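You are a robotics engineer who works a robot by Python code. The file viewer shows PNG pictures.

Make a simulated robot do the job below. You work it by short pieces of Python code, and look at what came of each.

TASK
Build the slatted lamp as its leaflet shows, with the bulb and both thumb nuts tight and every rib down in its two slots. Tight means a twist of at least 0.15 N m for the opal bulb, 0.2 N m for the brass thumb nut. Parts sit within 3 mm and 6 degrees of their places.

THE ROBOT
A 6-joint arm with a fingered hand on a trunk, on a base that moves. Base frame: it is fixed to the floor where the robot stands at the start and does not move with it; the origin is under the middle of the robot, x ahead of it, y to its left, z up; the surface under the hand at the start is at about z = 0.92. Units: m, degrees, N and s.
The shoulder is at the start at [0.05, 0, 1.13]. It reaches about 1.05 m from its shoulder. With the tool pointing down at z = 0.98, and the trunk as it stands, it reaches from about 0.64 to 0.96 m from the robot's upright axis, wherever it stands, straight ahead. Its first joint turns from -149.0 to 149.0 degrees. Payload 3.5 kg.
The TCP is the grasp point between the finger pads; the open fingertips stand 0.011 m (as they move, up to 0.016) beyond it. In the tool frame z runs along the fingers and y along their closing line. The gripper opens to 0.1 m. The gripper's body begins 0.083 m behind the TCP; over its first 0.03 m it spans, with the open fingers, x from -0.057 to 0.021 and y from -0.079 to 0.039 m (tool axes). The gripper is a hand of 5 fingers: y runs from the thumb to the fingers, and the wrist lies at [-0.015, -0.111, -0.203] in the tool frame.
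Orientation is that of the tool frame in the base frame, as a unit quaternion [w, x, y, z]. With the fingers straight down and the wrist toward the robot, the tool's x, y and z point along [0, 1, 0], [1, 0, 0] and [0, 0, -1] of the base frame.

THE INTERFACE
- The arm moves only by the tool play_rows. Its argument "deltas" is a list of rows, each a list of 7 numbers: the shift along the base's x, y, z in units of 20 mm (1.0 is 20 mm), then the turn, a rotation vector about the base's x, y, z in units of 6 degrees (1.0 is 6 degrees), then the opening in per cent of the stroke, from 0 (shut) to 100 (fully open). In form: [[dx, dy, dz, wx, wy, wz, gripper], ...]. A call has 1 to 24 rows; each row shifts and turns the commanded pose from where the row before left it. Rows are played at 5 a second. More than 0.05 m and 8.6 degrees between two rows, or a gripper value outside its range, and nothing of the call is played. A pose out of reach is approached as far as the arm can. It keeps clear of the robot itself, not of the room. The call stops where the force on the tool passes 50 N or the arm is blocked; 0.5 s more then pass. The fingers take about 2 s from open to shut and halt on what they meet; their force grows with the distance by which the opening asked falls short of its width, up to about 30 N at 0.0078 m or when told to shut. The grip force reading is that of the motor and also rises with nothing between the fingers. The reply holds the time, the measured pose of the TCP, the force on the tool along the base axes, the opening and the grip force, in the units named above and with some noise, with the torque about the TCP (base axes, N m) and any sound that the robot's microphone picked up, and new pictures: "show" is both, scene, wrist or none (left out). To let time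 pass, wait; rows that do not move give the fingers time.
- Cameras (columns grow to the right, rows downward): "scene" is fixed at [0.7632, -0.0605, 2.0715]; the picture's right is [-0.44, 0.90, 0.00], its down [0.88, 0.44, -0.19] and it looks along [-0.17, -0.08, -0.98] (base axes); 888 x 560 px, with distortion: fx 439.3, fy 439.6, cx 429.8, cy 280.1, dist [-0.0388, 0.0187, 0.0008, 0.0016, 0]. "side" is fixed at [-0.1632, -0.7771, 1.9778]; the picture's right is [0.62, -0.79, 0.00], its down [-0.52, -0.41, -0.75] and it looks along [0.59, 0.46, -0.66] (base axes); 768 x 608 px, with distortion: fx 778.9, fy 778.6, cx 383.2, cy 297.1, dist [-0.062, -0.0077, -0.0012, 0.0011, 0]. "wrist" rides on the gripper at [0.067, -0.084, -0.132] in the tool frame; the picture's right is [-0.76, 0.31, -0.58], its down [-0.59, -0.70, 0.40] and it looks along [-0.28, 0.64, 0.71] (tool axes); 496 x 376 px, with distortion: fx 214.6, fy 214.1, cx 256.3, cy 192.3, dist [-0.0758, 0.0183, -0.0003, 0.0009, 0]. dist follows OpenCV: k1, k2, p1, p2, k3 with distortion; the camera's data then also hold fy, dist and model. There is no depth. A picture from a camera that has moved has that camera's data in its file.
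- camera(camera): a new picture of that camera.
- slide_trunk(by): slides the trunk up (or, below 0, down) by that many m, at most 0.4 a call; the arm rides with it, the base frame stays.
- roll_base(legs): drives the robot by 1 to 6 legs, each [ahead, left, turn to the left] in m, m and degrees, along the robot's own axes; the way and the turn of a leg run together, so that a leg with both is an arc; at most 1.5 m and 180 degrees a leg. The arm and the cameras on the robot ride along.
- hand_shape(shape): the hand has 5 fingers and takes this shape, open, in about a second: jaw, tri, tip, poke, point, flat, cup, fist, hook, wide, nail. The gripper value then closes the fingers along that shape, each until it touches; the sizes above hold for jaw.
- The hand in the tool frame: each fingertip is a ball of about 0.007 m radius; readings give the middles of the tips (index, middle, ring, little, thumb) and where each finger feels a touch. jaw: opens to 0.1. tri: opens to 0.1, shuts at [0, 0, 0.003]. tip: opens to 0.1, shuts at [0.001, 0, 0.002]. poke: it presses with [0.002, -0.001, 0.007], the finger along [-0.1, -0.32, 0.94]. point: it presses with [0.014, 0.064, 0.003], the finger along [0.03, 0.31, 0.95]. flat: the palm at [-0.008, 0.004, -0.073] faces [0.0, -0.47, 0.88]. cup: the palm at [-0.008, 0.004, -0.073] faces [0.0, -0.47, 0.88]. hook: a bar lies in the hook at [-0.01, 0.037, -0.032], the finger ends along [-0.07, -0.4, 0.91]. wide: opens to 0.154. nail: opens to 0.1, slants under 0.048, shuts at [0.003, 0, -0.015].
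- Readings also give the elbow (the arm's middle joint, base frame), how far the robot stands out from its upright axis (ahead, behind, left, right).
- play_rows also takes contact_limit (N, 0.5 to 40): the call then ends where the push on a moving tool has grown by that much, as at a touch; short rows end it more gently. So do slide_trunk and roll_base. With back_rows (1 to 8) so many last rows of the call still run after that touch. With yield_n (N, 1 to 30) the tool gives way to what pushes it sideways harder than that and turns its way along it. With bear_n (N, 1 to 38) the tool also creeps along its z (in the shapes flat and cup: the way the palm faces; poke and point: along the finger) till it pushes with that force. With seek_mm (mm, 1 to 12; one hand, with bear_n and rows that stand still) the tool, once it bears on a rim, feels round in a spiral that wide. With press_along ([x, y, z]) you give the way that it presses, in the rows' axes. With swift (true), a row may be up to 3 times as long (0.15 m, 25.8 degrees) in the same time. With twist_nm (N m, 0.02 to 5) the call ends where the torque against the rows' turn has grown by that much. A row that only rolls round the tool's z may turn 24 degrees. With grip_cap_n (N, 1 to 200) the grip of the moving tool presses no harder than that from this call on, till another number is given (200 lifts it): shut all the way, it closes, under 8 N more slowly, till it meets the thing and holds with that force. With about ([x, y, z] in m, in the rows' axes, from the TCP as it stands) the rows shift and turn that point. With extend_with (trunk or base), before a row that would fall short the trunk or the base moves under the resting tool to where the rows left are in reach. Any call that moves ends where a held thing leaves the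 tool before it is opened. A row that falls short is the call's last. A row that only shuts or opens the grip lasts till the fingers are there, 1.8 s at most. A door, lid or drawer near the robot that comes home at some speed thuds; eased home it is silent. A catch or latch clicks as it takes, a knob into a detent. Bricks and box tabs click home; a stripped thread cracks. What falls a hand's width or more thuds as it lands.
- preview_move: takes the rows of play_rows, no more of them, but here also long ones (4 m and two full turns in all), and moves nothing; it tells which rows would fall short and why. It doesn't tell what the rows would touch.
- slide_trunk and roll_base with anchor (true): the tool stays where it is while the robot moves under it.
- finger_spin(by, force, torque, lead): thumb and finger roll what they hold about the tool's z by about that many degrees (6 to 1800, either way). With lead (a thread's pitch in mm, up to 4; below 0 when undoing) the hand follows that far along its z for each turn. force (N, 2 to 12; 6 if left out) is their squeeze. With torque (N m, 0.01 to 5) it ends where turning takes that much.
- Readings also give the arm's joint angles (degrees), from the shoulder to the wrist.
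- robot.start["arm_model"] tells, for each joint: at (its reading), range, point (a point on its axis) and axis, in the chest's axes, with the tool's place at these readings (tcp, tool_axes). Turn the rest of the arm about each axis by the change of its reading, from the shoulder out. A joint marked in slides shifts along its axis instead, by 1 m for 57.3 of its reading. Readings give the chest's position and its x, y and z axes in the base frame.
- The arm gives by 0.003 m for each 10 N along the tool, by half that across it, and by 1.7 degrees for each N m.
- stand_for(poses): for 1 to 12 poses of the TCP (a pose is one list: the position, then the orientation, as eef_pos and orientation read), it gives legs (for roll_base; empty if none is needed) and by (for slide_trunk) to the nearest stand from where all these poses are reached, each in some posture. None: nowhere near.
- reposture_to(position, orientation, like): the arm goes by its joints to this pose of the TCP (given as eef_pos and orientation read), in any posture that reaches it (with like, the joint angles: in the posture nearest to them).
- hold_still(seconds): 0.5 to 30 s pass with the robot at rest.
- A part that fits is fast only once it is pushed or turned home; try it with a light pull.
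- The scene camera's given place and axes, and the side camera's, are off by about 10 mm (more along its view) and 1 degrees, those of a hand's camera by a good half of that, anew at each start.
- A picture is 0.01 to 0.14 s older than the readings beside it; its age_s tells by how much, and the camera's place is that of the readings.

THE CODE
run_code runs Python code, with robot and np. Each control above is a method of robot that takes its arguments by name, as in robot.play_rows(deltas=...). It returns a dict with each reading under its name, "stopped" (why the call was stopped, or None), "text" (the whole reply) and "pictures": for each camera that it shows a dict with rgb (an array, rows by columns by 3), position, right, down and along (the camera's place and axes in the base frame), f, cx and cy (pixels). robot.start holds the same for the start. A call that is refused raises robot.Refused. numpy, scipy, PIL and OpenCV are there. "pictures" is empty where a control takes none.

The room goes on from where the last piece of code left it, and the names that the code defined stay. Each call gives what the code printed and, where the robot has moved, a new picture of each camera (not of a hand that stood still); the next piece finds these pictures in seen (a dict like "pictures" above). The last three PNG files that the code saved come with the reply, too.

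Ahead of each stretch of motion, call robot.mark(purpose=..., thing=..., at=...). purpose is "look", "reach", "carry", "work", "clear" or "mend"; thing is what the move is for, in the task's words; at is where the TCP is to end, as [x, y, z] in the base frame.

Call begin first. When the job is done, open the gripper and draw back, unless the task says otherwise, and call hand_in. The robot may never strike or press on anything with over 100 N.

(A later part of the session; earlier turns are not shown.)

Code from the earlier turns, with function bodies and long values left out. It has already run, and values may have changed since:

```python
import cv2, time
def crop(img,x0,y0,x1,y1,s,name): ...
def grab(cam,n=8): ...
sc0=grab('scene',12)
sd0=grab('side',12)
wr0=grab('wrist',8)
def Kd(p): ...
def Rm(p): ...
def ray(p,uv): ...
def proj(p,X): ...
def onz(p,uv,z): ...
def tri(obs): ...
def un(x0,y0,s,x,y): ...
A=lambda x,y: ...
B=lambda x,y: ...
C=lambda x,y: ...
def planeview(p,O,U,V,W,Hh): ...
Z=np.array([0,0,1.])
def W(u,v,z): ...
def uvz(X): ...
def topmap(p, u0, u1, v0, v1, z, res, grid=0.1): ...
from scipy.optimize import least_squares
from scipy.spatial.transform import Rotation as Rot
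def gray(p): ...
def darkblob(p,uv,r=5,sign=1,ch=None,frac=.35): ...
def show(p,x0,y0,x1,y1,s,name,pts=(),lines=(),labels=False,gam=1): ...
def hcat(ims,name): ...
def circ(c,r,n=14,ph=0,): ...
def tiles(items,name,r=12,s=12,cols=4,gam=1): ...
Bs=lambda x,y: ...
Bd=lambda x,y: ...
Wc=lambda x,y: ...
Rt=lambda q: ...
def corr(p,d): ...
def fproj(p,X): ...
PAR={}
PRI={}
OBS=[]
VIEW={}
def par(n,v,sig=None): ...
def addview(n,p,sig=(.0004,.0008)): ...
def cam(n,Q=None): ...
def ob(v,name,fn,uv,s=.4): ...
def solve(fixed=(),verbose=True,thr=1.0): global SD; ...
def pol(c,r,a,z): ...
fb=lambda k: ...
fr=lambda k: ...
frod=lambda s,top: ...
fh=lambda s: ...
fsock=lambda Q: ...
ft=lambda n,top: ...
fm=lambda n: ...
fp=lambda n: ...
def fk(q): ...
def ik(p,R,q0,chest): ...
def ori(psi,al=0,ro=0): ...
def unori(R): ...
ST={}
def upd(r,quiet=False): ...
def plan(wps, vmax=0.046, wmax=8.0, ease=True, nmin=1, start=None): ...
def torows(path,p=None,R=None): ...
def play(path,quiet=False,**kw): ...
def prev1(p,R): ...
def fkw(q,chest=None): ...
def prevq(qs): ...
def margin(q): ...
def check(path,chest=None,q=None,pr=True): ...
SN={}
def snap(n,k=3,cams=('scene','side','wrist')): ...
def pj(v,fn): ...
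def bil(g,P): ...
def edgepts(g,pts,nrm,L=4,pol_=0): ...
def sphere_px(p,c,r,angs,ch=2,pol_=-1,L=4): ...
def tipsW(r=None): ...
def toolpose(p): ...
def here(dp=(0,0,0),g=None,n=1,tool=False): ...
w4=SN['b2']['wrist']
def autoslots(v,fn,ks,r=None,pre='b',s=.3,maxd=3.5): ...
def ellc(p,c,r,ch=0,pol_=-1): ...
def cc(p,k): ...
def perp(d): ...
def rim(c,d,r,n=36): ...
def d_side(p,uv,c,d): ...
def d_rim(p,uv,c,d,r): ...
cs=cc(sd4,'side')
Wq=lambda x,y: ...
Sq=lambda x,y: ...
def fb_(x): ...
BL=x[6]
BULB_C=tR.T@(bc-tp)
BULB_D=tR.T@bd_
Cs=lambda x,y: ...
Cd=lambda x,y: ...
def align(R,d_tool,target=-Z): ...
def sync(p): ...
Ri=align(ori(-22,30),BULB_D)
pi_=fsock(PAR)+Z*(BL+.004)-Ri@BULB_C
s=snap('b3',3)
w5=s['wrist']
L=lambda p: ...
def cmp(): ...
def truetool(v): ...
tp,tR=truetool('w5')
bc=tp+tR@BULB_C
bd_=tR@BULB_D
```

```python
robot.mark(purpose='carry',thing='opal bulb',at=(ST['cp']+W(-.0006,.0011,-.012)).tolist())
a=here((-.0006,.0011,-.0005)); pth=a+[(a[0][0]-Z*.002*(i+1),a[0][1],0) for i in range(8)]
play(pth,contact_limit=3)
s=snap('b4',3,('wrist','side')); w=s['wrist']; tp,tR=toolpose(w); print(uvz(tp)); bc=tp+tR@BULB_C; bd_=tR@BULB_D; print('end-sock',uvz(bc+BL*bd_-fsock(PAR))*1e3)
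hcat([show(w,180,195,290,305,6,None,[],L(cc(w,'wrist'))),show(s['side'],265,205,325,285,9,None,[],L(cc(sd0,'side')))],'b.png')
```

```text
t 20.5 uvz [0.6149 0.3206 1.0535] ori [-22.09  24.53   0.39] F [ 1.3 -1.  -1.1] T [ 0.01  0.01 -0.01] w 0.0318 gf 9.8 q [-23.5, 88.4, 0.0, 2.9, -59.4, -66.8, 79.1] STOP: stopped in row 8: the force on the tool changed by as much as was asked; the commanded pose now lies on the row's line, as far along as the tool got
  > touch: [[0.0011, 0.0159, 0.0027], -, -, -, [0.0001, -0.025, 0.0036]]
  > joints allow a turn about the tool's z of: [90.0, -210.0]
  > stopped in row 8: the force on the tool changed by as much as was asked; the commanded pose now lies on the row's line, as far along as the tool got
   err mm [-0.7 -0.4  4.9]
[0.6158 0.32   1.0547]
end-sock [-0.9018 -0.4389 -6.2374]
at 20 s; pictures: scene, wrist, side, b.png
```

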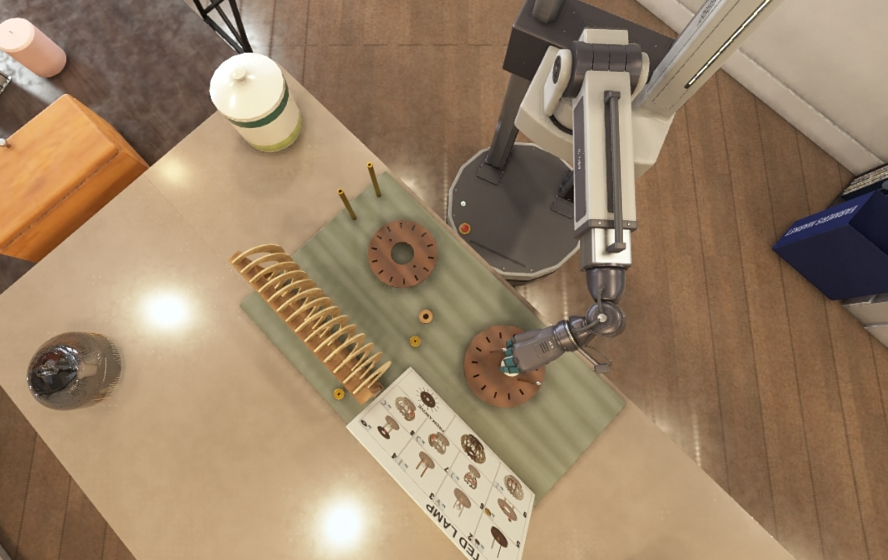

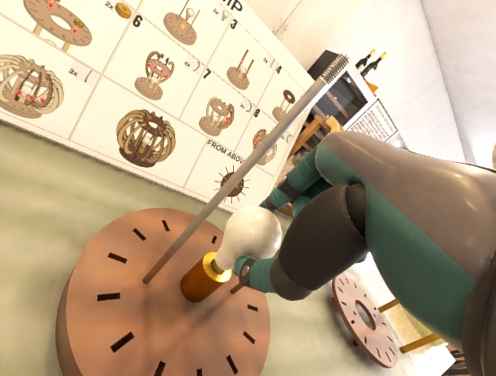

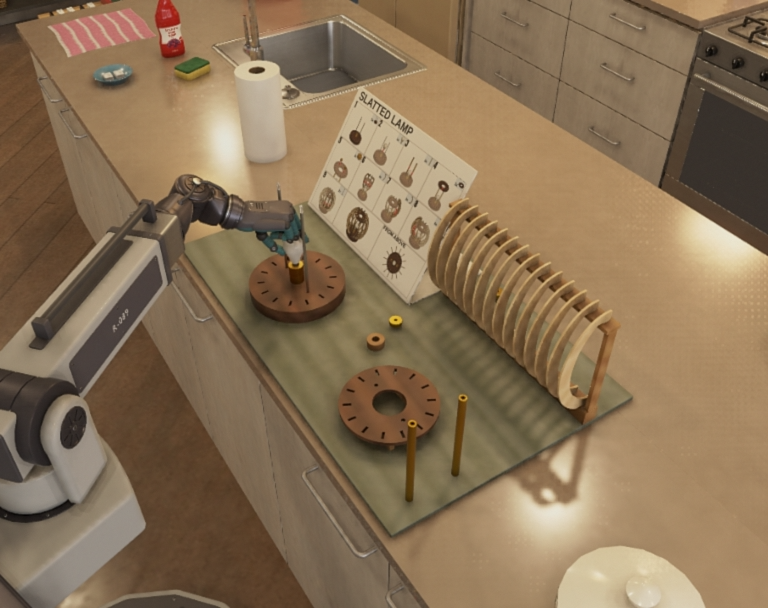

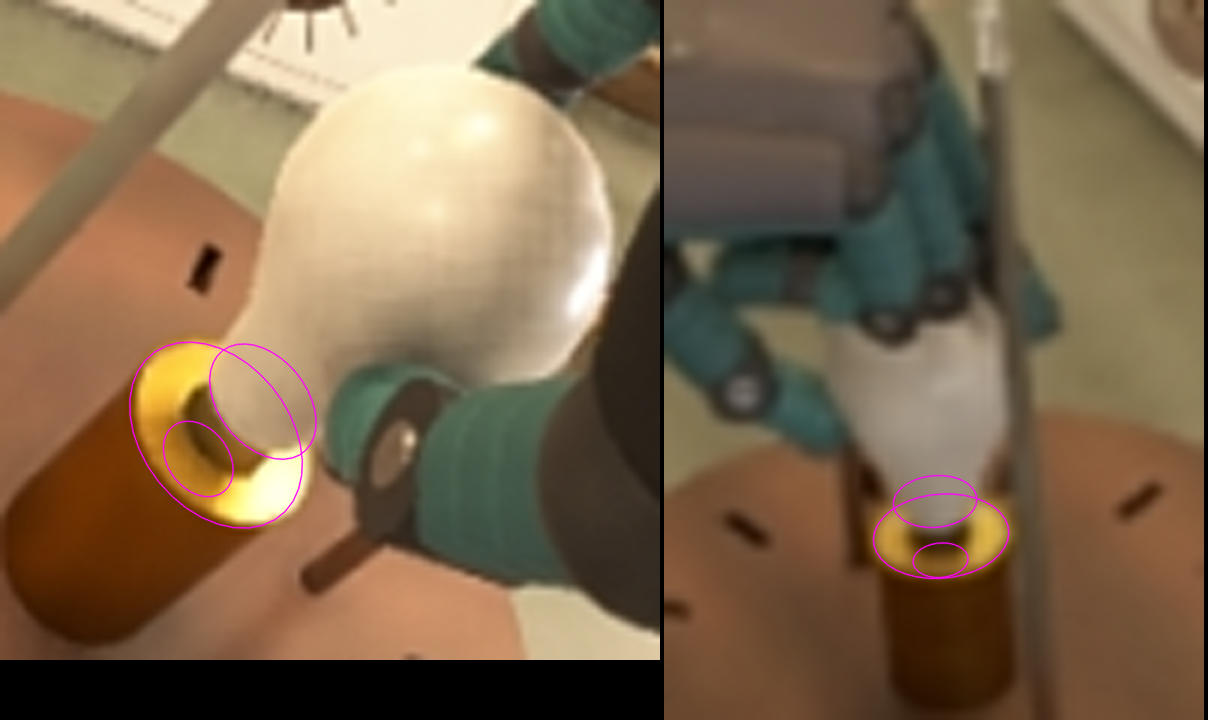

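```python
robot.mark(purpose='work',thing='opal bulb',at=ST['p'].tolist())
r=upd(robot.finger_spin(by=180,force=6,torque=0.2,lead=2.8)); print(r['fingertips'])
def bulbmeas(n):
    s=snap(n,3,('wrist','side')); w=s['wrist']; v='v'+n; addview(v,w,(.001,.002)); autoslots(v,fb,(13,1,2,3,4,5,9,10),maxd=5)
    solve(fixed=[k for k in PAR if k!='d_'+v],verbose=False) if False else None
    o=[a for a in OBS if a[0]==v]; X=np.array([a[2](PAR) for a in o]); q=np.array([a[3] for a in o])
    d=least_squares(lambda d:np.r_[((fproj(corr(w,PAR['wrist']+d),X)-q)/.3).ravel(),d/PRI['d_'+v][1]],np.zeros(6),x_scale=1e-3).x; PAR['d_'+v]=d
    c=cam(v); g=sphere_px(w,fproj(c,BC)[0],28.5,np.r_[np.arange(-170,-85,4),np.arange(-45,10,4)],L=4,pol_=0); rv=ray(c,g[0])
    X1=c['position']+rv*.0223/np.sin(g[1]); s0=fsock(PAR); t=(s0-c['position'])[:2]@rv[:2]/(rv[:2]@rv[:2]); X2=c['position']+t*rv
    tp,tR=truetool(v); print('d',d,'globe',uvz(X1-s0)*1e3,'on axis',uvz(X2-s0)*1e3,'in tool',tR.T@(X2-tp)*1e3)
    hcat([show(w,180,185,300,305,6,None,[g[0]],[fproj(c,rim(s0,Z,.015))]),show(s['side'],265,205,325,285,9,None)],'b.png'); return X2,tp,tR
BC=fsock(PAR)+Z*.049
BC,tp,tR=bulbmeas('b5')
```

```text
t 35.2 uvz [0.6153 0.3225 1.0537] ori [-22.06  24.57   0.49] F [-0.4  0.6 -1.1] T [ 0.02 -0.03  0.04] w 0.045 gf 0.1 q [-23.6, 88.3, 0.0, 3.0, -59.6, -66.8, 79.2]  
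  > fingers rolled: 178.0
  > strokes: 7
[[0.0047, 0.0251, 0.004], [-0.0087, -0.0124, -0.0371], [-0.0232, -0.0179, -0.0441], [-0.033, -0.0152, -0.0542], [-0.0055, -0.033, 0.0027]]
vb5 [(13, [-0.4, 0.4]), (1, [-0.7, 0.7]), (2, [-1.0, 0.8]), (3, [-1.4, 1.1]), (4, [-1.9, 1.9]), (5, [-1.9, 3.3]), (9, [-0.0, 1.5]), (10, [0.1, 1.2])]
d [-0.0002 -0.0004  0.0023  0.0007 -0.0005 -0.0005] globe [-1.0003  0.5655 47.6815] on axis [-0.2867 -0.2507 47.0177] in tool [ 0.4015 -5.5571  5.0197]
at 35 s; pictures: scene, wrist, side, b.png
```

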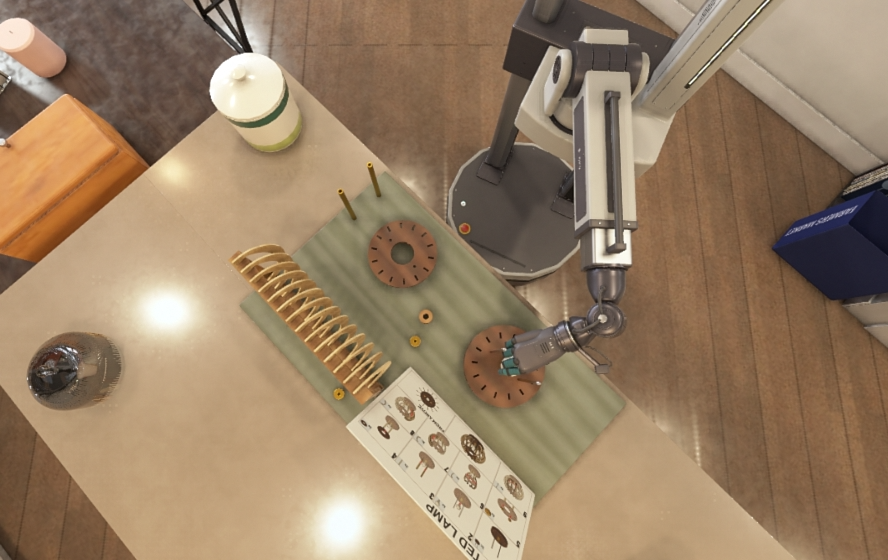

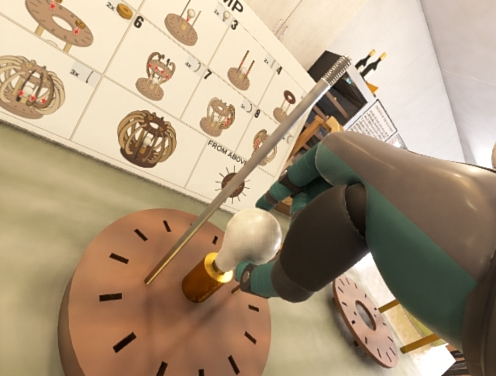

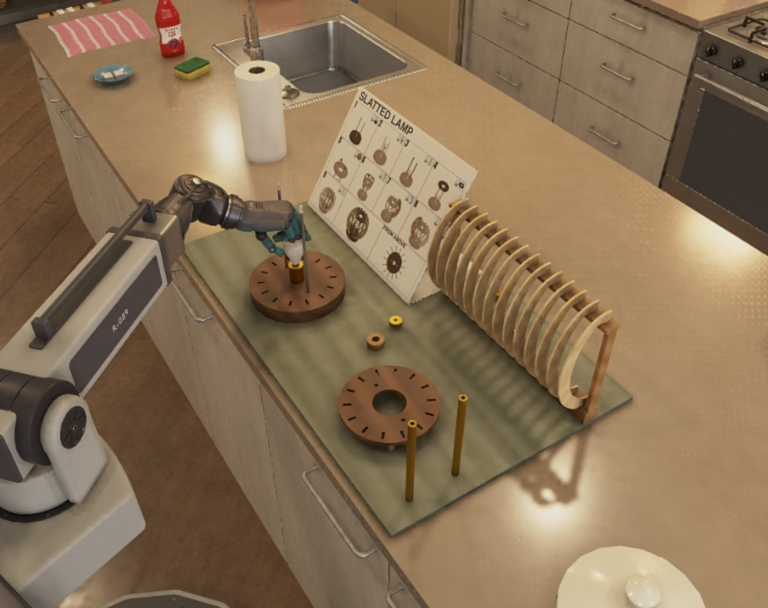

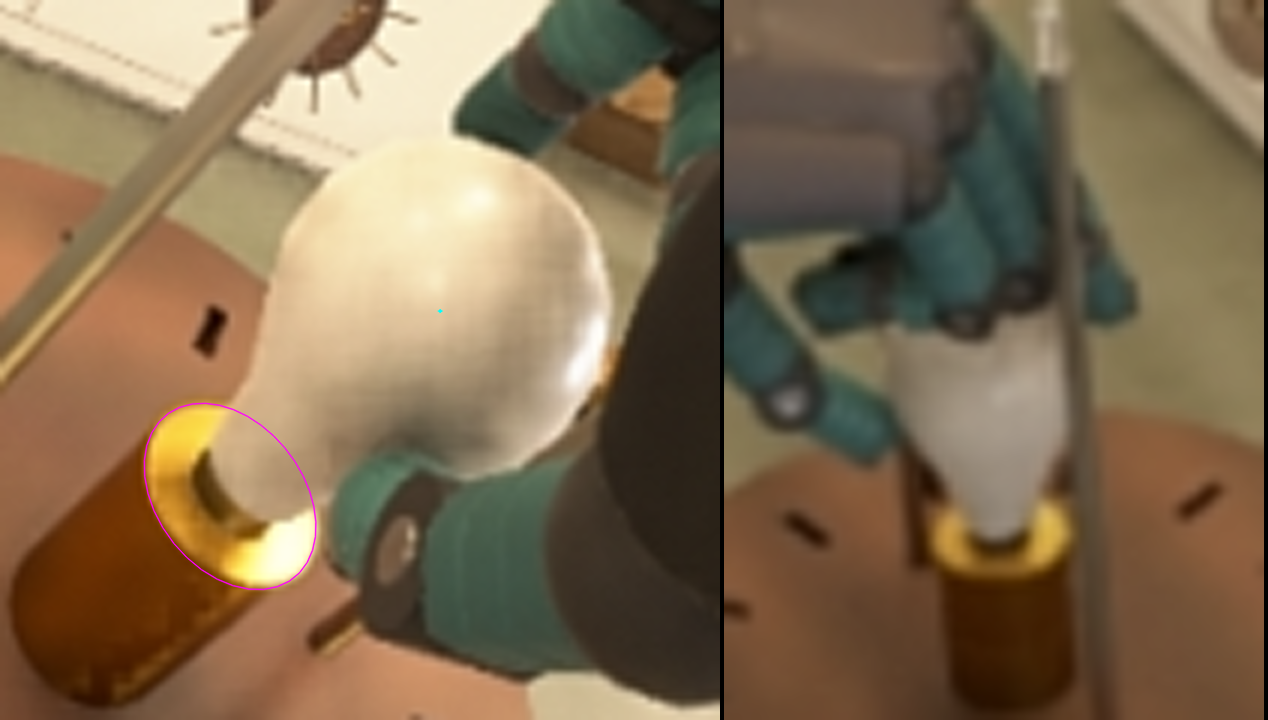

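```python
r=upd(robot.finger_spin(by=600,force=6,lead=2.6)); print(r['fingertips'])
BC=fsock(PAR)+Z*.043
BC,tp,tR=bulbmeas('b6')
```

```text
t 78.1 uvz [0.6153 0.321  1.0496] ori [-22.05  24.65   0.34] F [-0.3 -1.   1. ] T [ 0.02 -0.    0.  ] w 0.0449 gf 0.0 q [-23.4, 87.9, 0.0, 3.0, -59.7, -66.5, 79.4] STOP: it turns too hard, or the strokes slip, at about 0.22 N m
  > mean force: [0.08, -0.55, -0.11]
  > touch: [-, -, -, -, [-0.0005, -0.0282, 0.0042]]
  > fingers rolled: 574.0
  > strokes: 20
  > stopped: it turns too hard, or the strokes slip, at about 0.22 N m
[[-0.0002, 0.0263, 0.0041], [-0.0085, -0.0131, -0.0368], [-0.0237, -0.0181, -0.0439], [-0.0317, -0.0166, -0.054], [-0.0014, -0.035, 0.0032]]
vb6 [(13, [0.0, -1.0]), (1, [0.3, -0.8]), (2, [0.6, -0.9]), (3, [0.5, -1.3]), (4, [0.4, -1.4]), (5, [0.4, -1.3]), (9, [-0.0, -1.2]), (10, [-0.0, -0.9])]
d [-0.0001  0.0005 -0.0004  0.001   0.0001  0.0007] globe [ 0.5511 -0.329  40.8276] on axis [ 0.1487  0.1303 41.2157] in tool [ 1.087  -7.5793  6.5319]
at 78 s; pictures: scene, wrist, side, b.png
```

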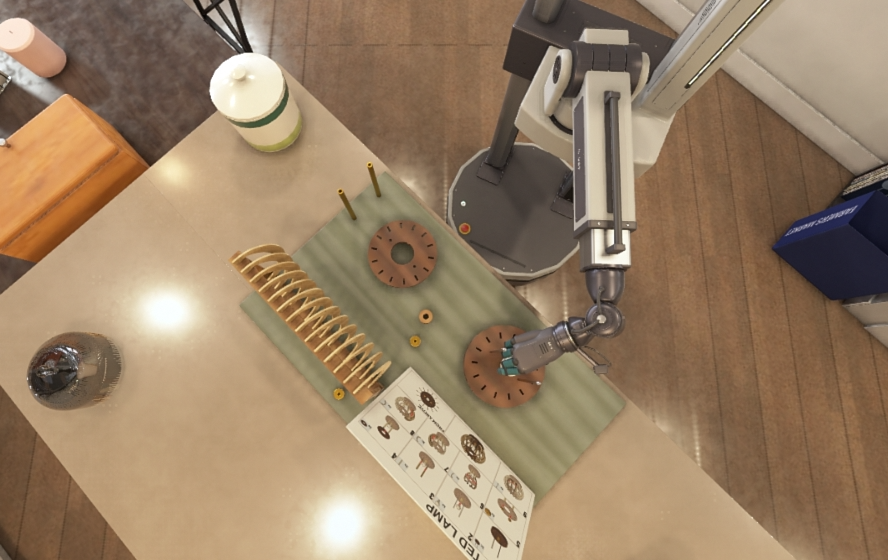

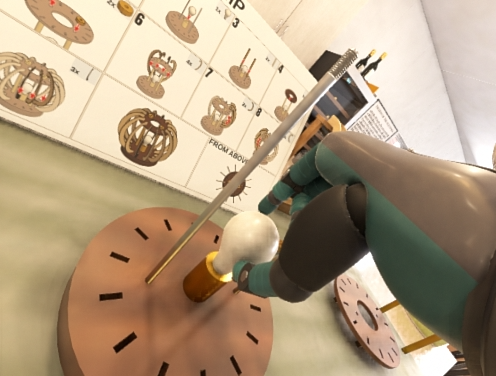

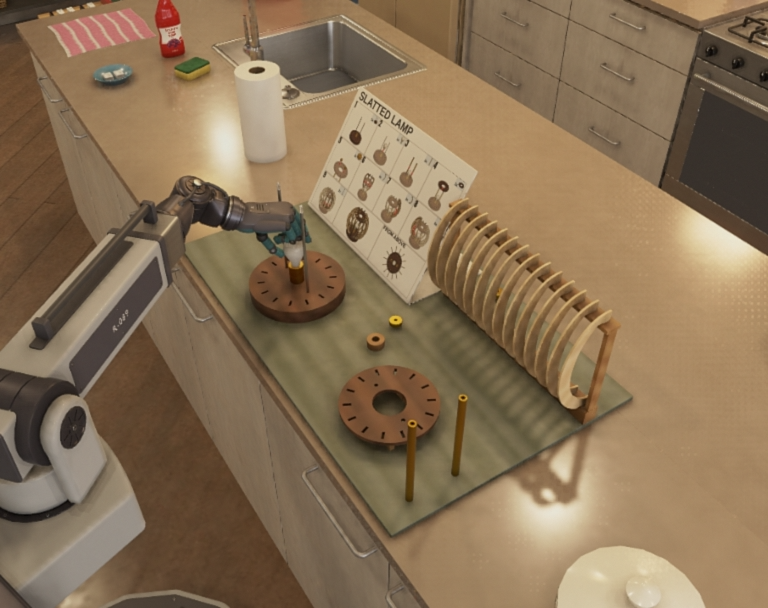

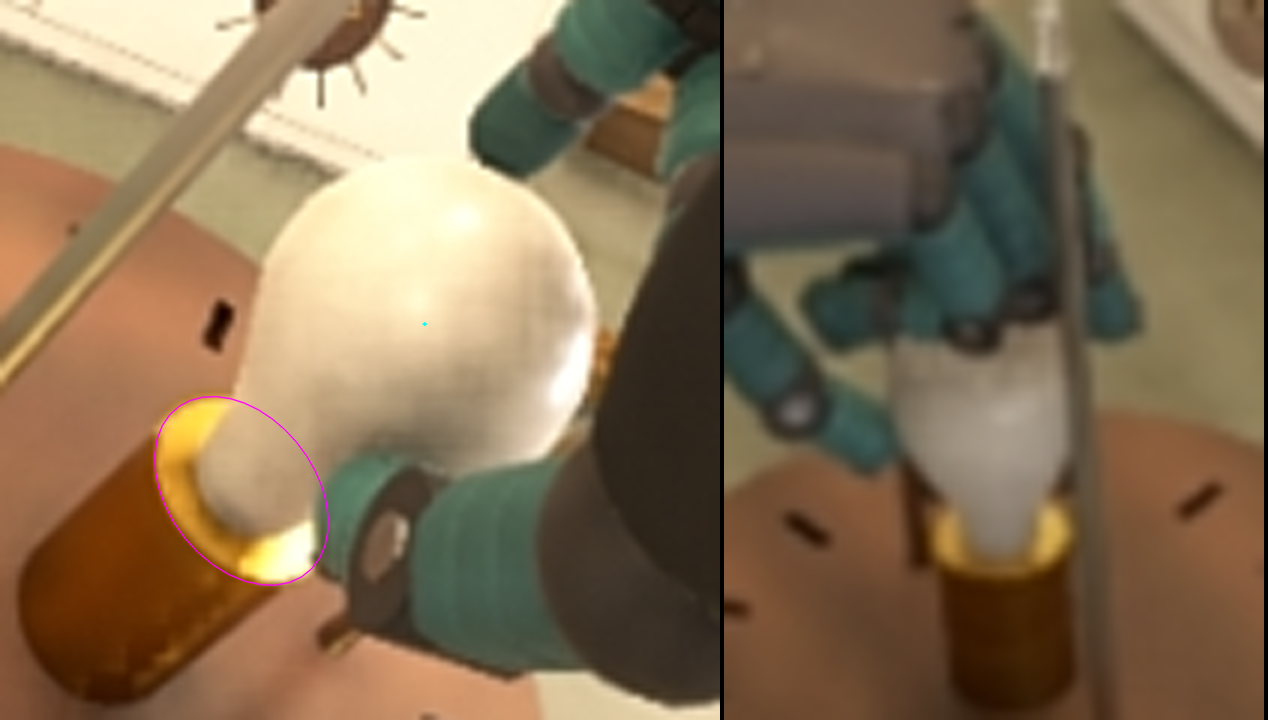

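```python
ST['cp'],ST['cR']=ST['p'].copy(),ST['R'].copy(); ST['g']=45
robot.mark(purpose='work',thing='opal bulb',at=ST['p'].tolist())
a=here((0.0005,-.003,.002),g=50,tool=True)
play(a+[(a[0][0],a[0][1],0)],grip_cap_n=13)
T0=np.array(ST['r']['ft_torque'])
def turnabout(c,deg,n,g):
    return [(c+Rot.from_rotvec(Z*np.radians(deg*(i+1)/n)).apply(ST['cp']-c),Rot.from_rotvec(Z*np.radians(deg*(i+1)/n)).as_matrix()@ST['cR'],g) for i in range(n)]
cB=ST['cp']+ST['cR']@[.0005,-.0045,.0045]
play(turnabout(cB,-10,8,0),twist_nm=.2)
print(ST['r']['fingertips'])
```

```text
t 80.0 uvz [0.6141 0.322  1.0468] ori [-22.1   24.38   0.34] F [-4.3  3.7 -0.5] T [0.01 0.09 0.04] w 0.0371 gf 12.9 q [-23.6, 87.5, 0.0, 3.0, -59.7, -66.5, 79.9]  
  > touch: [[0.0005, 0.018, 0.0047], -, -, -, [-0.0001, -0.0238, 0.003]]
  > joints allow a turn about the tool's z of: [100.0, -220.0]
   err mm [ 0.4 -0.2  0.3]
t 82.7 uvz [0.6143 0.3218 1.0467] ori [-31.51  24.58   0.13] F [-3.5  4.3 -0.2] T [0.   0.17 0.25] w 0.0383 gf 13.2 q [-25.1, 87.6, 0.0, 4.6, -61.2, -76.3, 85.2]  
  > touch: [[0.0009, 0.0177, 0.0042], -, -, -, [-0.0027, -0.0233, 0.0033]]
  > joints allow a turn about the tool's z of: [70.0, -210.0]
   err mm [ 0.8 -0.1  0.2]
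[[0.0016, 0.0218, 0.0043], [-0.0085, -0.0162, -0.0486], [-0.0224, -0.0189, -0.0546], [-0.0322, -0.0173, -0.063], [-0.0029, -0.028, 0.003]]
at 83 s; pictures: scene, wrist, side
```

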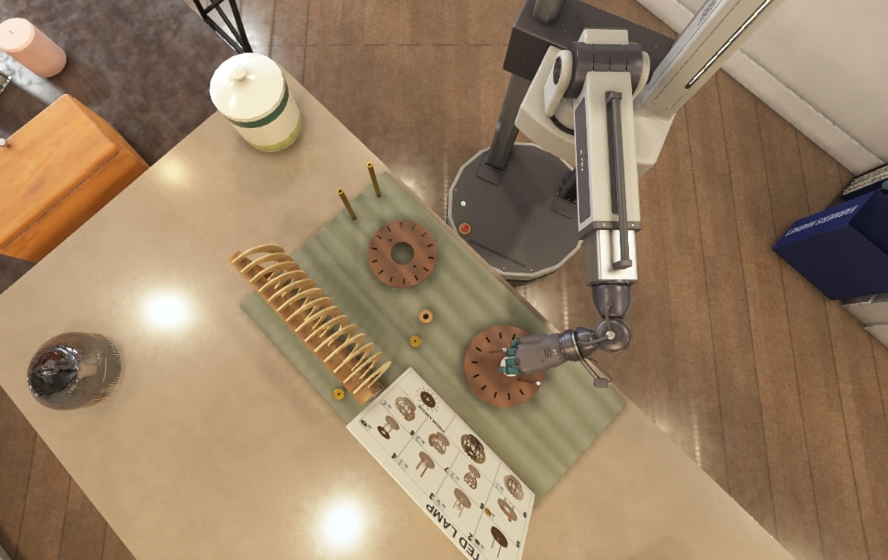

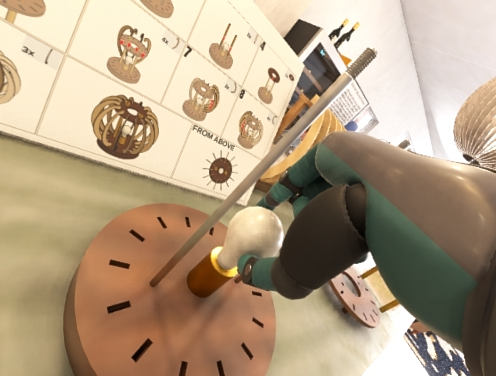

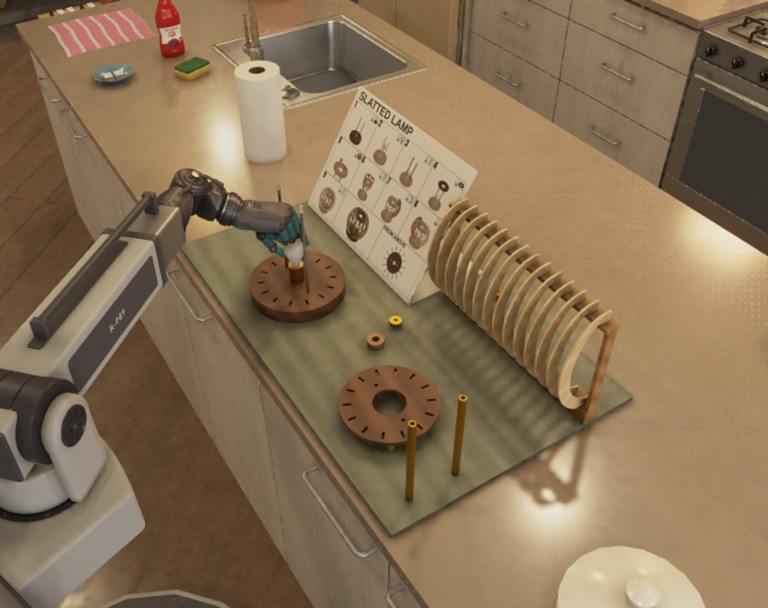

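```python
w=SN['b3']['wrist']; w6=SN['b6']['wrist']
n1=PAR['nut1']
tiles([(w,(118,17),'icon'),(w4,(100,127),'icon'),(w4,pj('w4',fp('nut1')),'nut1'),(SN['b2']['side'],fproj(cs,n1)[0],'nut1'),(SN['b1']['wrist'],fproj(cc(SN['b1']['wrist'],'wrist'),n1)[0],'nut1'),(sd0,B(400,508),'nut2'),(w,(72,48),'fig5'),(w,(40,12),'fig5')],'a.png',r=14,s=11,gam=.8)
s=snap('b7',4); show(s['wrist'],0,0,496,376,2.6,'b.png')
```

```text
at 83 s; pictures: a.png, b.png
```

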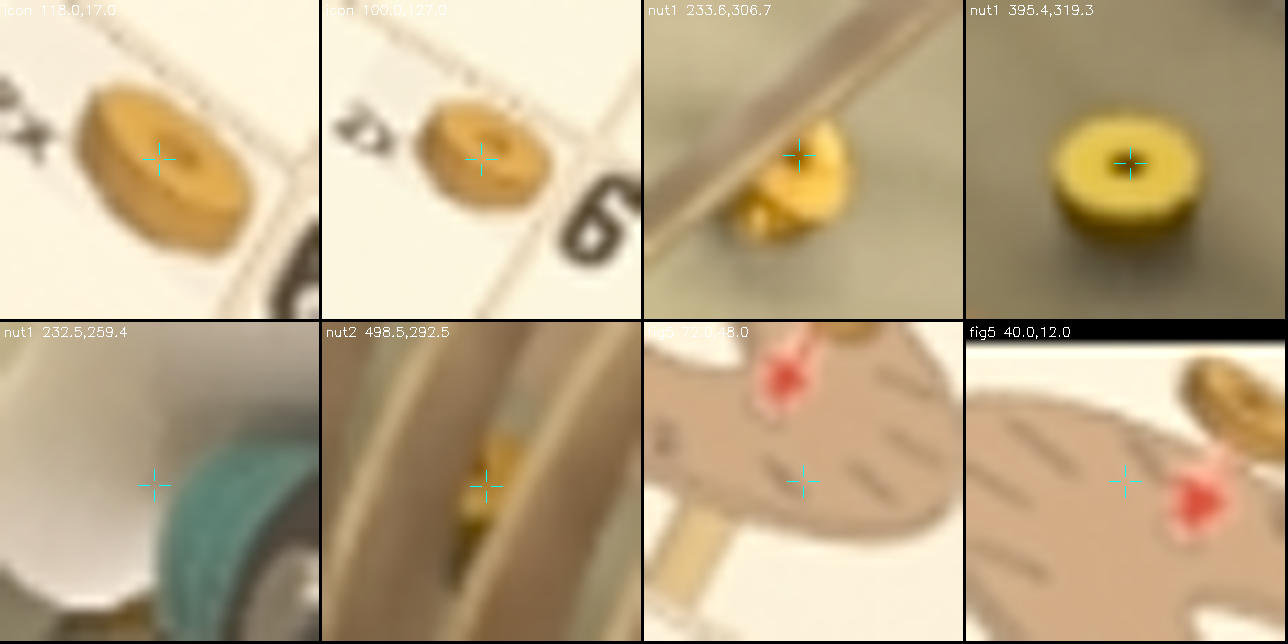

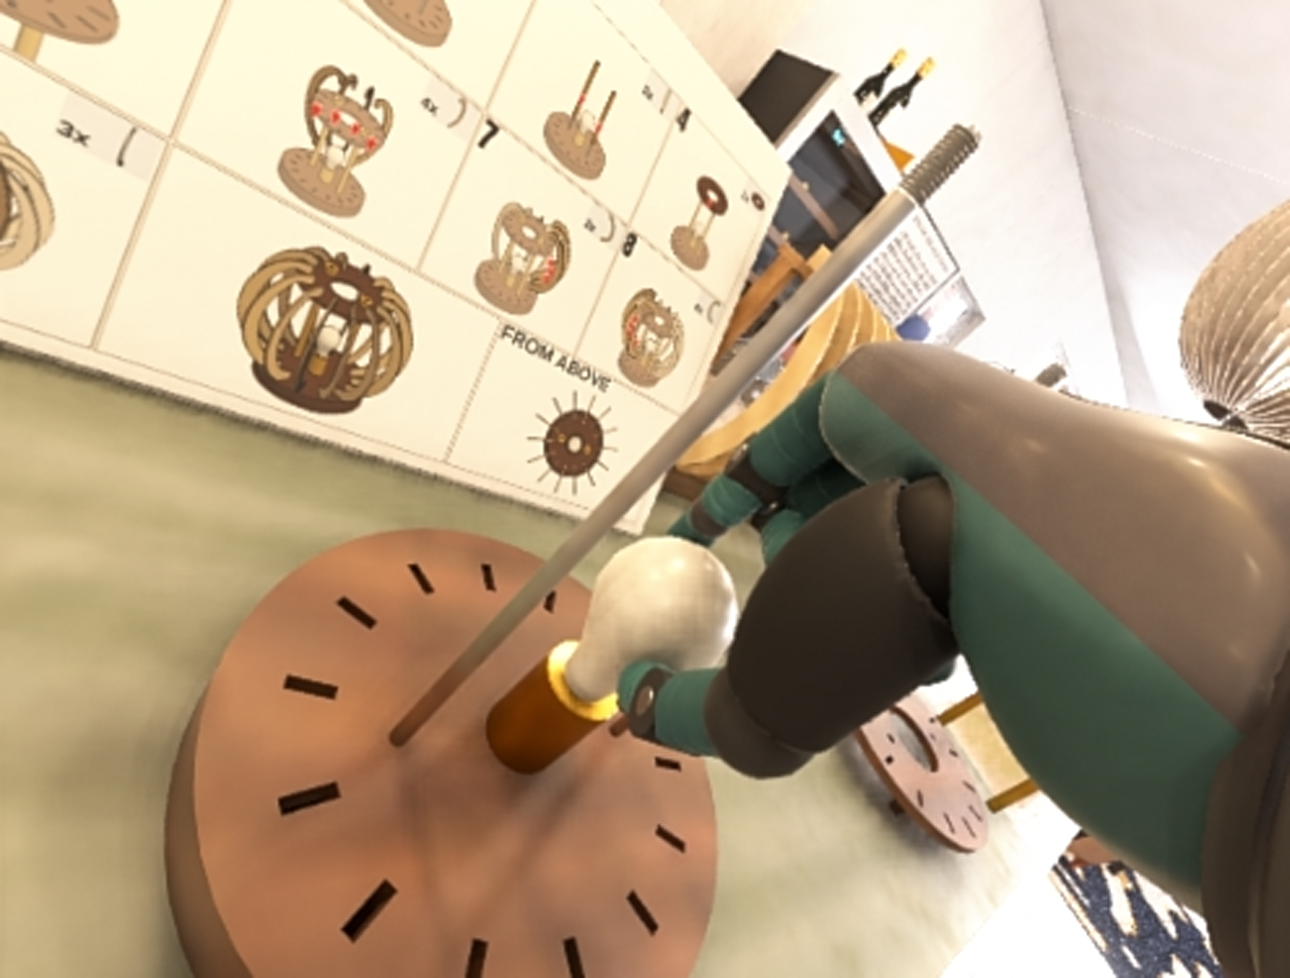

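```python
sdA=dict(sd0); sdA['rgb']=np.mean([sd0['rgb'],SN['b2']['side']['rgb'],SN['b3']['side']['rgb'],SN['b4']['side']['rgb'],SN['b7']['side']['rgb']],0).astype(np.uint8)
cs=cam('sd'); cn=cam('sc')
def ellfit(p,c,a,b,ch=0,pol_=-1,L=2.5,ang=range(0,360,10)):
    g=p['rgb'][...,ch].astype(float); t=np.radians(ang); P_=np.array(c)+np.c_[a*np.cos(t),b*np.sin(t)]; n=np.c_[b*np.cos(t),a*np.sin(t)]; n/=np.linalg.norm(n,axis=1)[:,None]
    E,_=edgepts(g,P_,n,L,pol_); return cv2.fitEllipse(E.astype(np.float32))
e1=ellfit(sdA,(395.3,319.6),6.6,4.7); e2=ellfit(sc0,A(878,860),5.4,5.4,ch=2,pol_=1); e3=ellfit(sc0,A(535,1098),5.4,5.4,ch=2,pol_=1); print(e1,e2,e3)
X,e=tri([(cs,e1[0]),(cn,e2[0])]); print(uvz(X),e, 'dia',max(e1[1])/779*((X-cs['position'])@cs['along']))
NUT1=X; NUT2=onz(cn,e3[0],X[2]); print('nut2',uvz(NUT2))
zm=PAR['zm'][0]
Ln=lambda p:[fproj(p,rim(X,Z,.012)),fproj(p,rim(np.r_[X[:2],zm],Z,.012))]
hcat([show(sdA,381,305,411,338,16,None,[],Ln(cs),gam=.8),show(w4,220,293,248,326,16,None,[],Ln(cam('w4')),gam=.8)],'a.png')
# rack end in start views
hcat([show(sd0,540,295,640,430,6,None,gam=.7),show(wr0,240,0,390,100,5,None,gam=1)],'b.png')
```

```text
((395.2416076660156, 319.6726379394531), (8.833255767822266, 12.71753978729248), 93.07040405273438) ((414.4109191894531, 341.11285400390625), (8.773167610168457, 11.15422534942627), 27.828338623046875) ((338.4345397949219, 393.39263916015625), (9.988999366760254, 13.2100830078125), 59.26443099975586)
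[0.725  0.1277 0.9438] [array([ 0.36, -0.01]), array([ 0.28, -0.06])] dia 0.024700700479012738
nut2 [0.9447 0.0852 0.9438]
at 83 s; pictures: a.png, b.png
```

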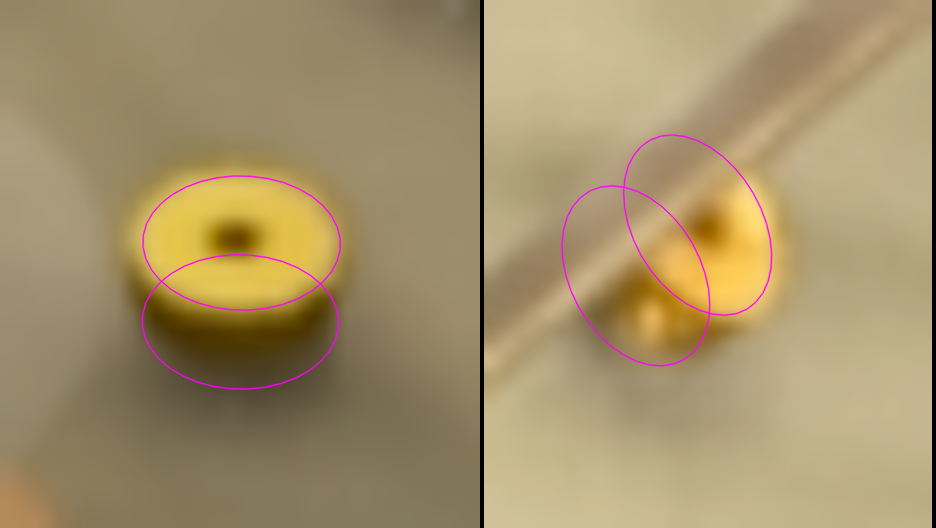

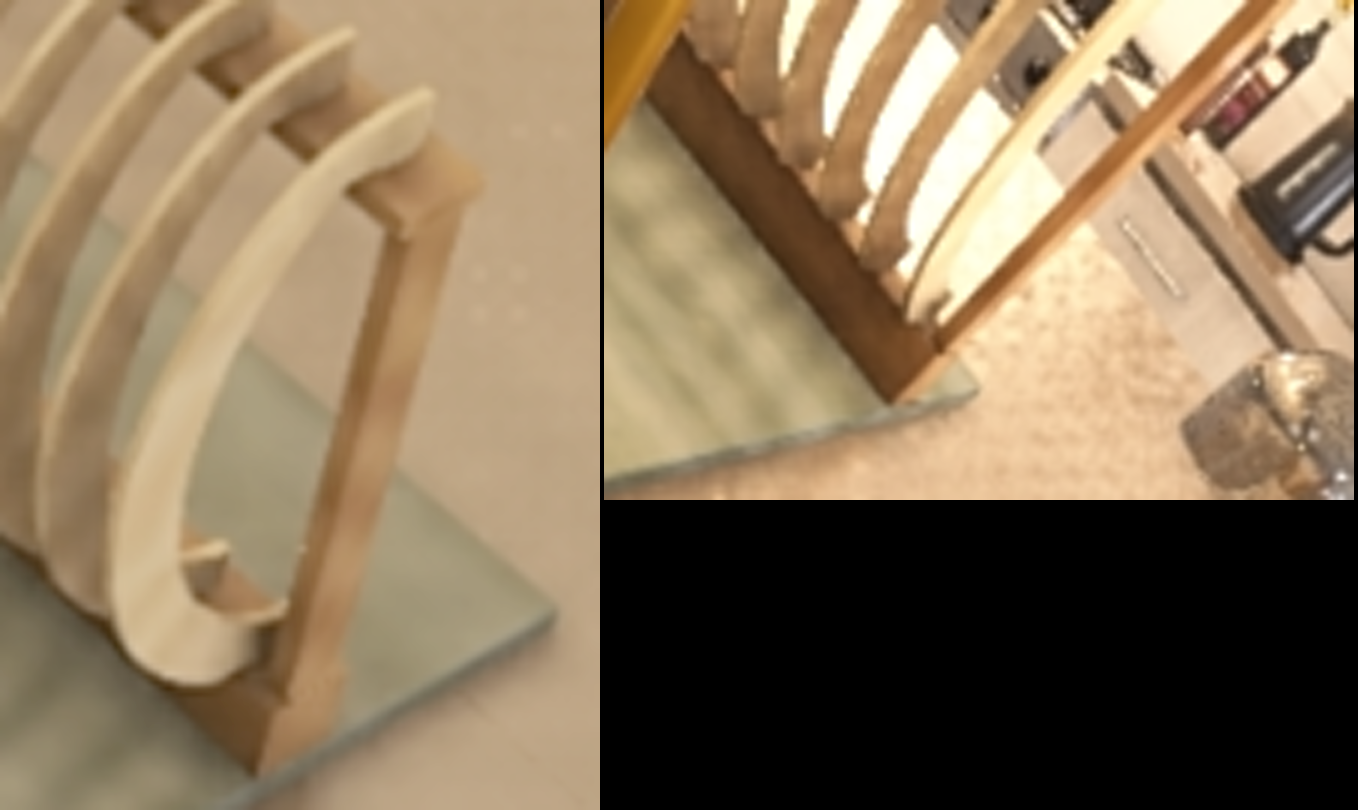

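```python
T1=uvz(ft('t1',1)(PAR)); T2=uvz(ft('t2',1)(PAR)); print(T1,T2)
p0=uvz(ST['cp'])
robot.mark(purpose='clear',thing='opal bulb',at=W(p0[0]+.005,p0[1],1.215).tolist())
a=here((0,0,0),g=62)
pth=a+plan([((p0[0],p0[1],1.10),(-27,24),62),((p0[0],p0[1],1.17),(-27,22),62),((p0[0]+.005,p0[1]-.005,1.215),(-30,16),62)],start=a[-1])
nxt=plan([((.63,.20,1.215),(-50,6),50),((.585,-.05,1.19),(-85,0),42),((T1[0],T1[1],1.155),(-106,0),38)],start=pth[-1])
print(check(pth+nxt,pr=False)[0]); tx=robot.preview_move(deltas=torows(pth+nxt)[:24])['text']; print(len(pth+nxt),tx)
if tx.startswith('every'):
    play(pth,grip_cap_n=15)
    robot.mark(purpose='reach',thing='brass tube',at=W(T1[0],T1[1],1.095).tolist())
    r=upd(robot.hand_shape(shape='tri')); ST['g']=100; print(r['fingertips'])
    play(plan([((.63,.20,1.215),(-50,6),70),((.585,-.05,1.19),(-85,0),42),((T1[0],T1[1],1.155),(-106,0),38)])); print(ST['r']['fingertips'])
    s=snap('t1a',3); show(s['wrist'],0,0,496,376,2.6,'a.png')
```

```text
[ 0.5198 -0.216   1.1149] [ 0.6096 -0.2168  1.1149]
9.420061426978137
20 every row is in reach
fingertips at the last pose, as now bent (base frame): [[0.412, -0.393, 1.151], [0.425, -0.356, 1.204], [0.415, -0.345, 1.21], [0.406, -0.342, 1.218], [0.436, -0.349, 1.152]]
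t 86.2 uvz [0.6214 0.3168 1.2154] ori [-30.01  15.78  -0.13] F [ 0.8 -0.1 -0.7] T [ 0.04  0.01 -0.02] w 0.0621 gf 0.1 q [-21.8, 107.1, 0.0, 6.3, -48.9, -85.9, 64.8]  
  > joints allow a turn about the tool's z of: [50.0, -120.0]
   err mm [ 2.9 -0.1  0.4]
t 87.0 uvz [0.6216 0.3163 1.2154] ori [-30.01  15.92  -0.06] F [-0.2  0.9  0.5] T [ 0.01 -0.02  0.02] w 0.0985 gf 0.2 q [-21.8, 107.0, 0.0, 6.3, -49.0, -85.8, 64.8]  
[[0.0079, 0.0562, 0.0003], [-0.0086, 0.0533, 0.0038], [-0.0224, -0.0162, -0.0403], [-0.0329, -0.0163, -0.0491], [-0.0004, -0.0589, 0.0029]]
t 90.9 uvz [ 0.5211 -0.2153  1.1557] ori [-105.91   -0.03    0.11] F [-0.1  0.4 -0.2] T [0.01 0.01 0.01] w 0.0342 gf 0.0 q [32.8, 106.6, 0.0, 2.7, -38.4, -104.5, 81.5]  
  > joints allow a turn about the tool's z of: [20.0, -20.0]
   err mm [1.3 0.7 0.7]
[[0.0085, 0.026, 0.0041], [-0.0091, 0.026, 0.0047], [-0.0236, -0.0175, -0.0413], [-0.0329, -0.0163, -0.0491], [-0.0001, -0.0273, 0.0036]]
at 91 s; pictures: scene, wrist, side, a.png
```

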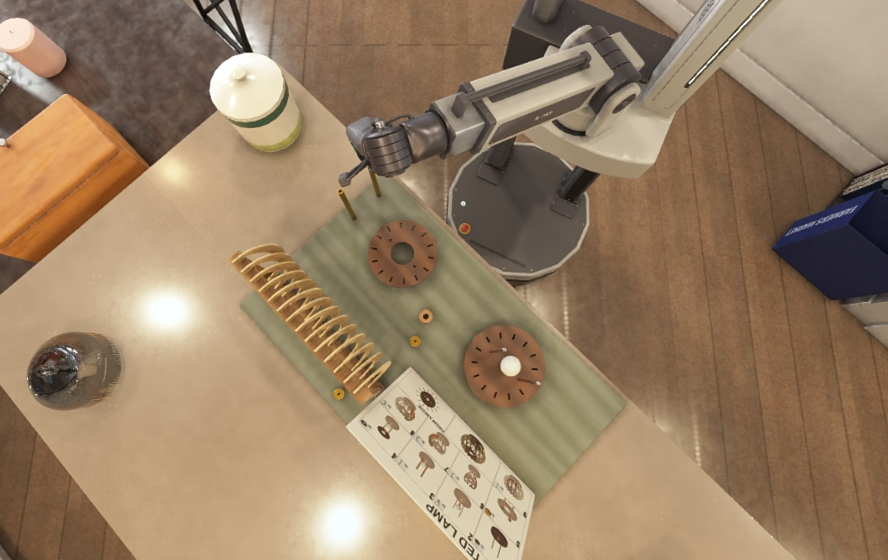

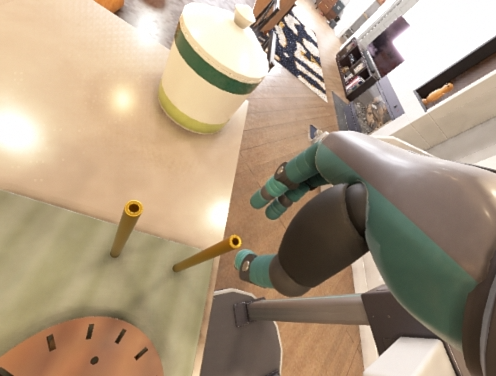

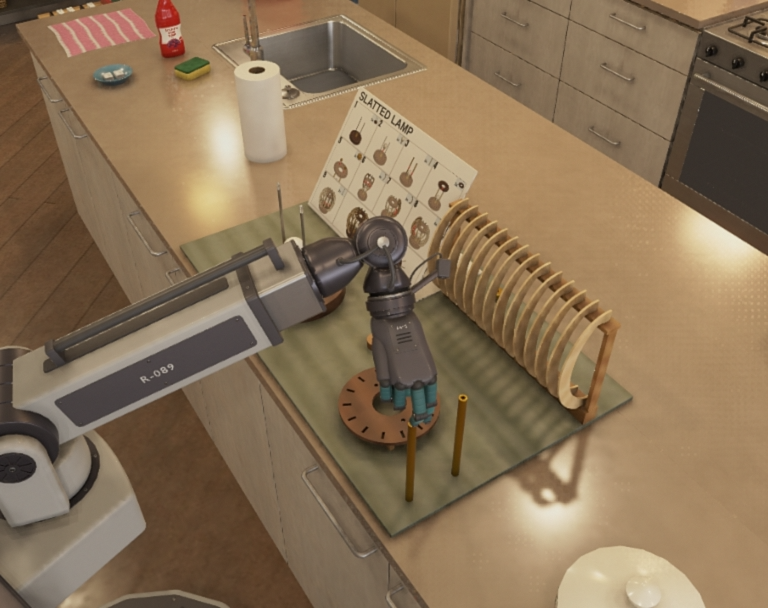

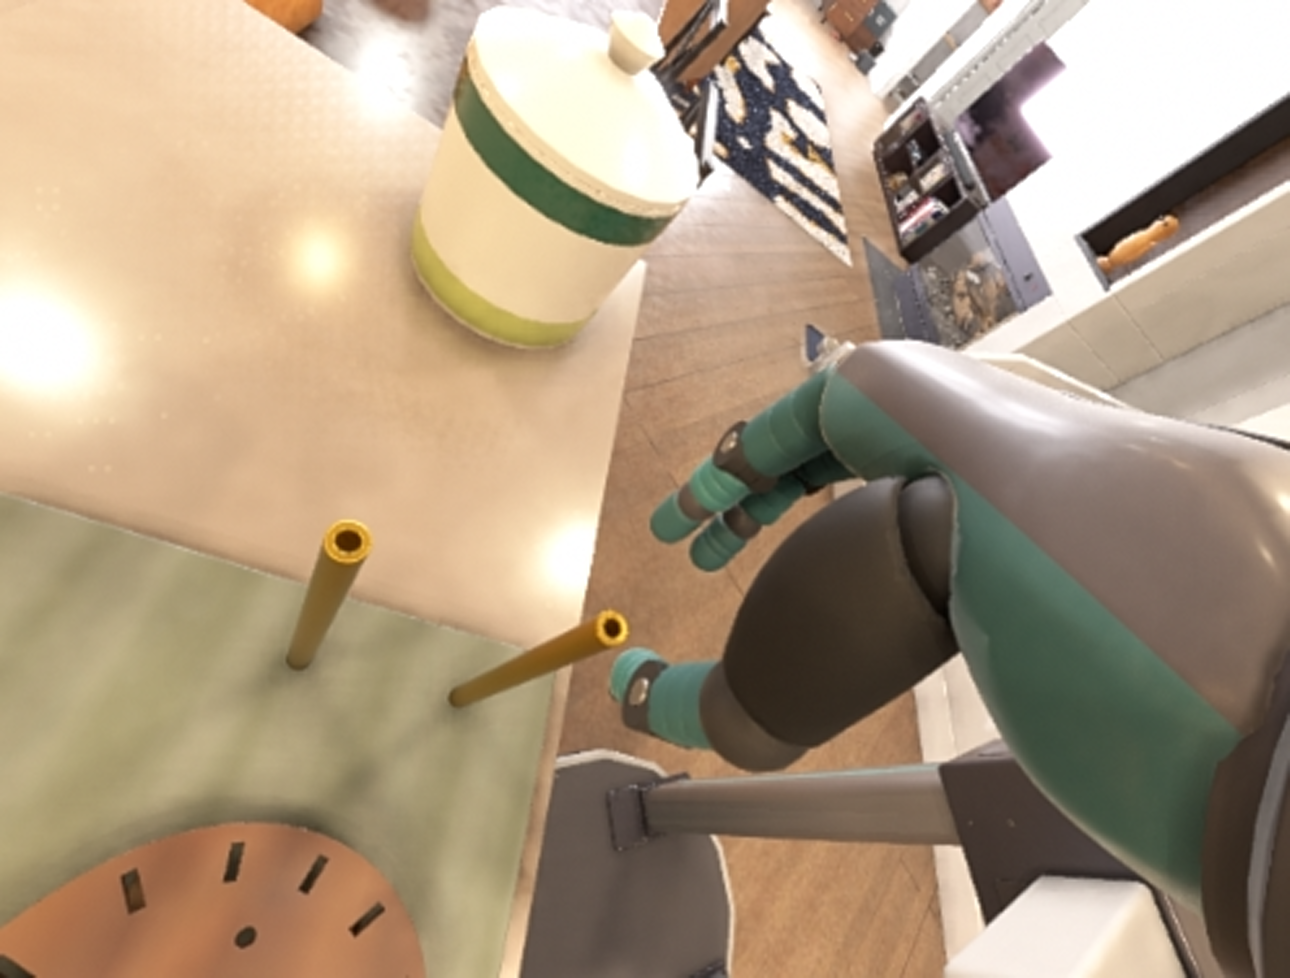

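```python
for n in list(PRI):
    if n.startswith('d_'): PRI[n]=(np.zeros(6),np.array([.0008]*3+[.0012]*3))
def addview(n,p,sig=(.0008,.0012)):
    par('d_'+n,np.zeros(6),np.array([sig[0]]*3+[sig[1]]*3)); VIEW[n]=(p,'wrist','d_'+n)
w=SN['t1a']['wrist']; addview('w6',w); E=lambda x,y:un(0,0,2.6,x,y)
def ringfit(p,c,r,ch=0,pol_=1,L=2):
    return np.array(ellfit(p,c,r,r,ch,pol_,L)[0]), ellfit(p,c,r,r,ch,pol_,L)[1]
for n,q,r_ in(('t1',E(612,628),3.7),('t2',E(347,541),4.8)):
    c,ax=ringfit(w,q,r_); ob('w6',n+'top',ft(n,1),c,.3); d=(ft(n,1)(PAR)-w['position'])@w['along']; print(n,c,pj('w6',ft(n,1)),np.array(ax)*d/214)
ob('w6','h-',fh(-1),darkblob(w,E(245,937),8),.3)
for k,q in((12,E(133,891)),(11,E(234,862)),(10,E(313,874)),(9,E(367,920))): ob('w6','r%d'%k,fr(k),q,.5)
ob('w6','t1b',ft('t1',0),E(458,698),.6); ob('w6','t2b',ft('t2',0),E(298,660),.6)
solve(verbose=False)
for n in ['scene','side','wrist','base','ring','zm','t1','t2','tl','d_w6']: print(n,PAR[n],SD[n])
tp,tR=truetool('w6'); print('tube top in tool',tR.T@(ft('t1',1)(PAR)-tp),'true-cmd',uvz(tp-ST['cp']))
show(w,20,190,260,376,5,'a.png',[pj('w6',o[2]) for o in OBS if o[0]=='w6'])
```

```text
t1 [235.0245 241.0803] [234.0271 240.0497] [0.0059 0.0069]
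t2 [133.4927 207.6237] [132.7947 206.8238] [0.0061 0.0076]
sc 51 rms 0.26 [('lf2', [-1.0, 0.2])]
sd 45 rms 0.27 [('m00', [-0.9, 1.7])]
w0 6 rms 0.43 []
w1 9 rms 0.29 []
w2 21 rms 0.33 [('rodL', [1.1, -0.2])]
w3 12 rms 0.23 []
w4 14 rms 0.31 []
w5 8 rms 0.18 []
vb5 8 rms 0.19 []
vb6 8 rms 0.14 []
w6 9 rms 0.29 []
scene [ 0.0042  0.0032  0.0307  0.0003 -0.0022 -0.0117] [0.0023 0.0027 0.0014 0.0024 0.0021 0.0011]
side [-0.0028  0.0031  0.0005 -0.0039 -0.0046 -0.0025] [0.0018 0.0021 0.002  0.0014 0.0013 0.0012]
wrist [-0.0023  0.0025 -0.0007  0.0067 -0.0014 -0.0022] [0.0008 0.0007 0.0007 0.0012 0.0012 0.001 ]
base [0.6858 0.1062 0.961 ] [0.0006 0.0006 0.001 ]
ring [ 0.5418 -0.2404  0.9591] [0.0004 0.0004 0.001 ]
zm [0.9311] [0.001]
t1 [ 0.4207 -0.3731] [0.0005 0.0005]
t2 [ 0.5055 -0.4031] [0.0005 0.0005]
tl [0.185] [0.0007]
d_w6 [-0.0001 -0.0002  0.0003 -0.0006 -0.0001  0.0005] [0.0006 0.0006 0.0007 0.0012 0.0011 0.0011]
tube top in tool [-0.0014  0.0013  0.0402] true-cmd [0.0011 0.0011 0.0013]
at 91 s; pictures: a.png
```

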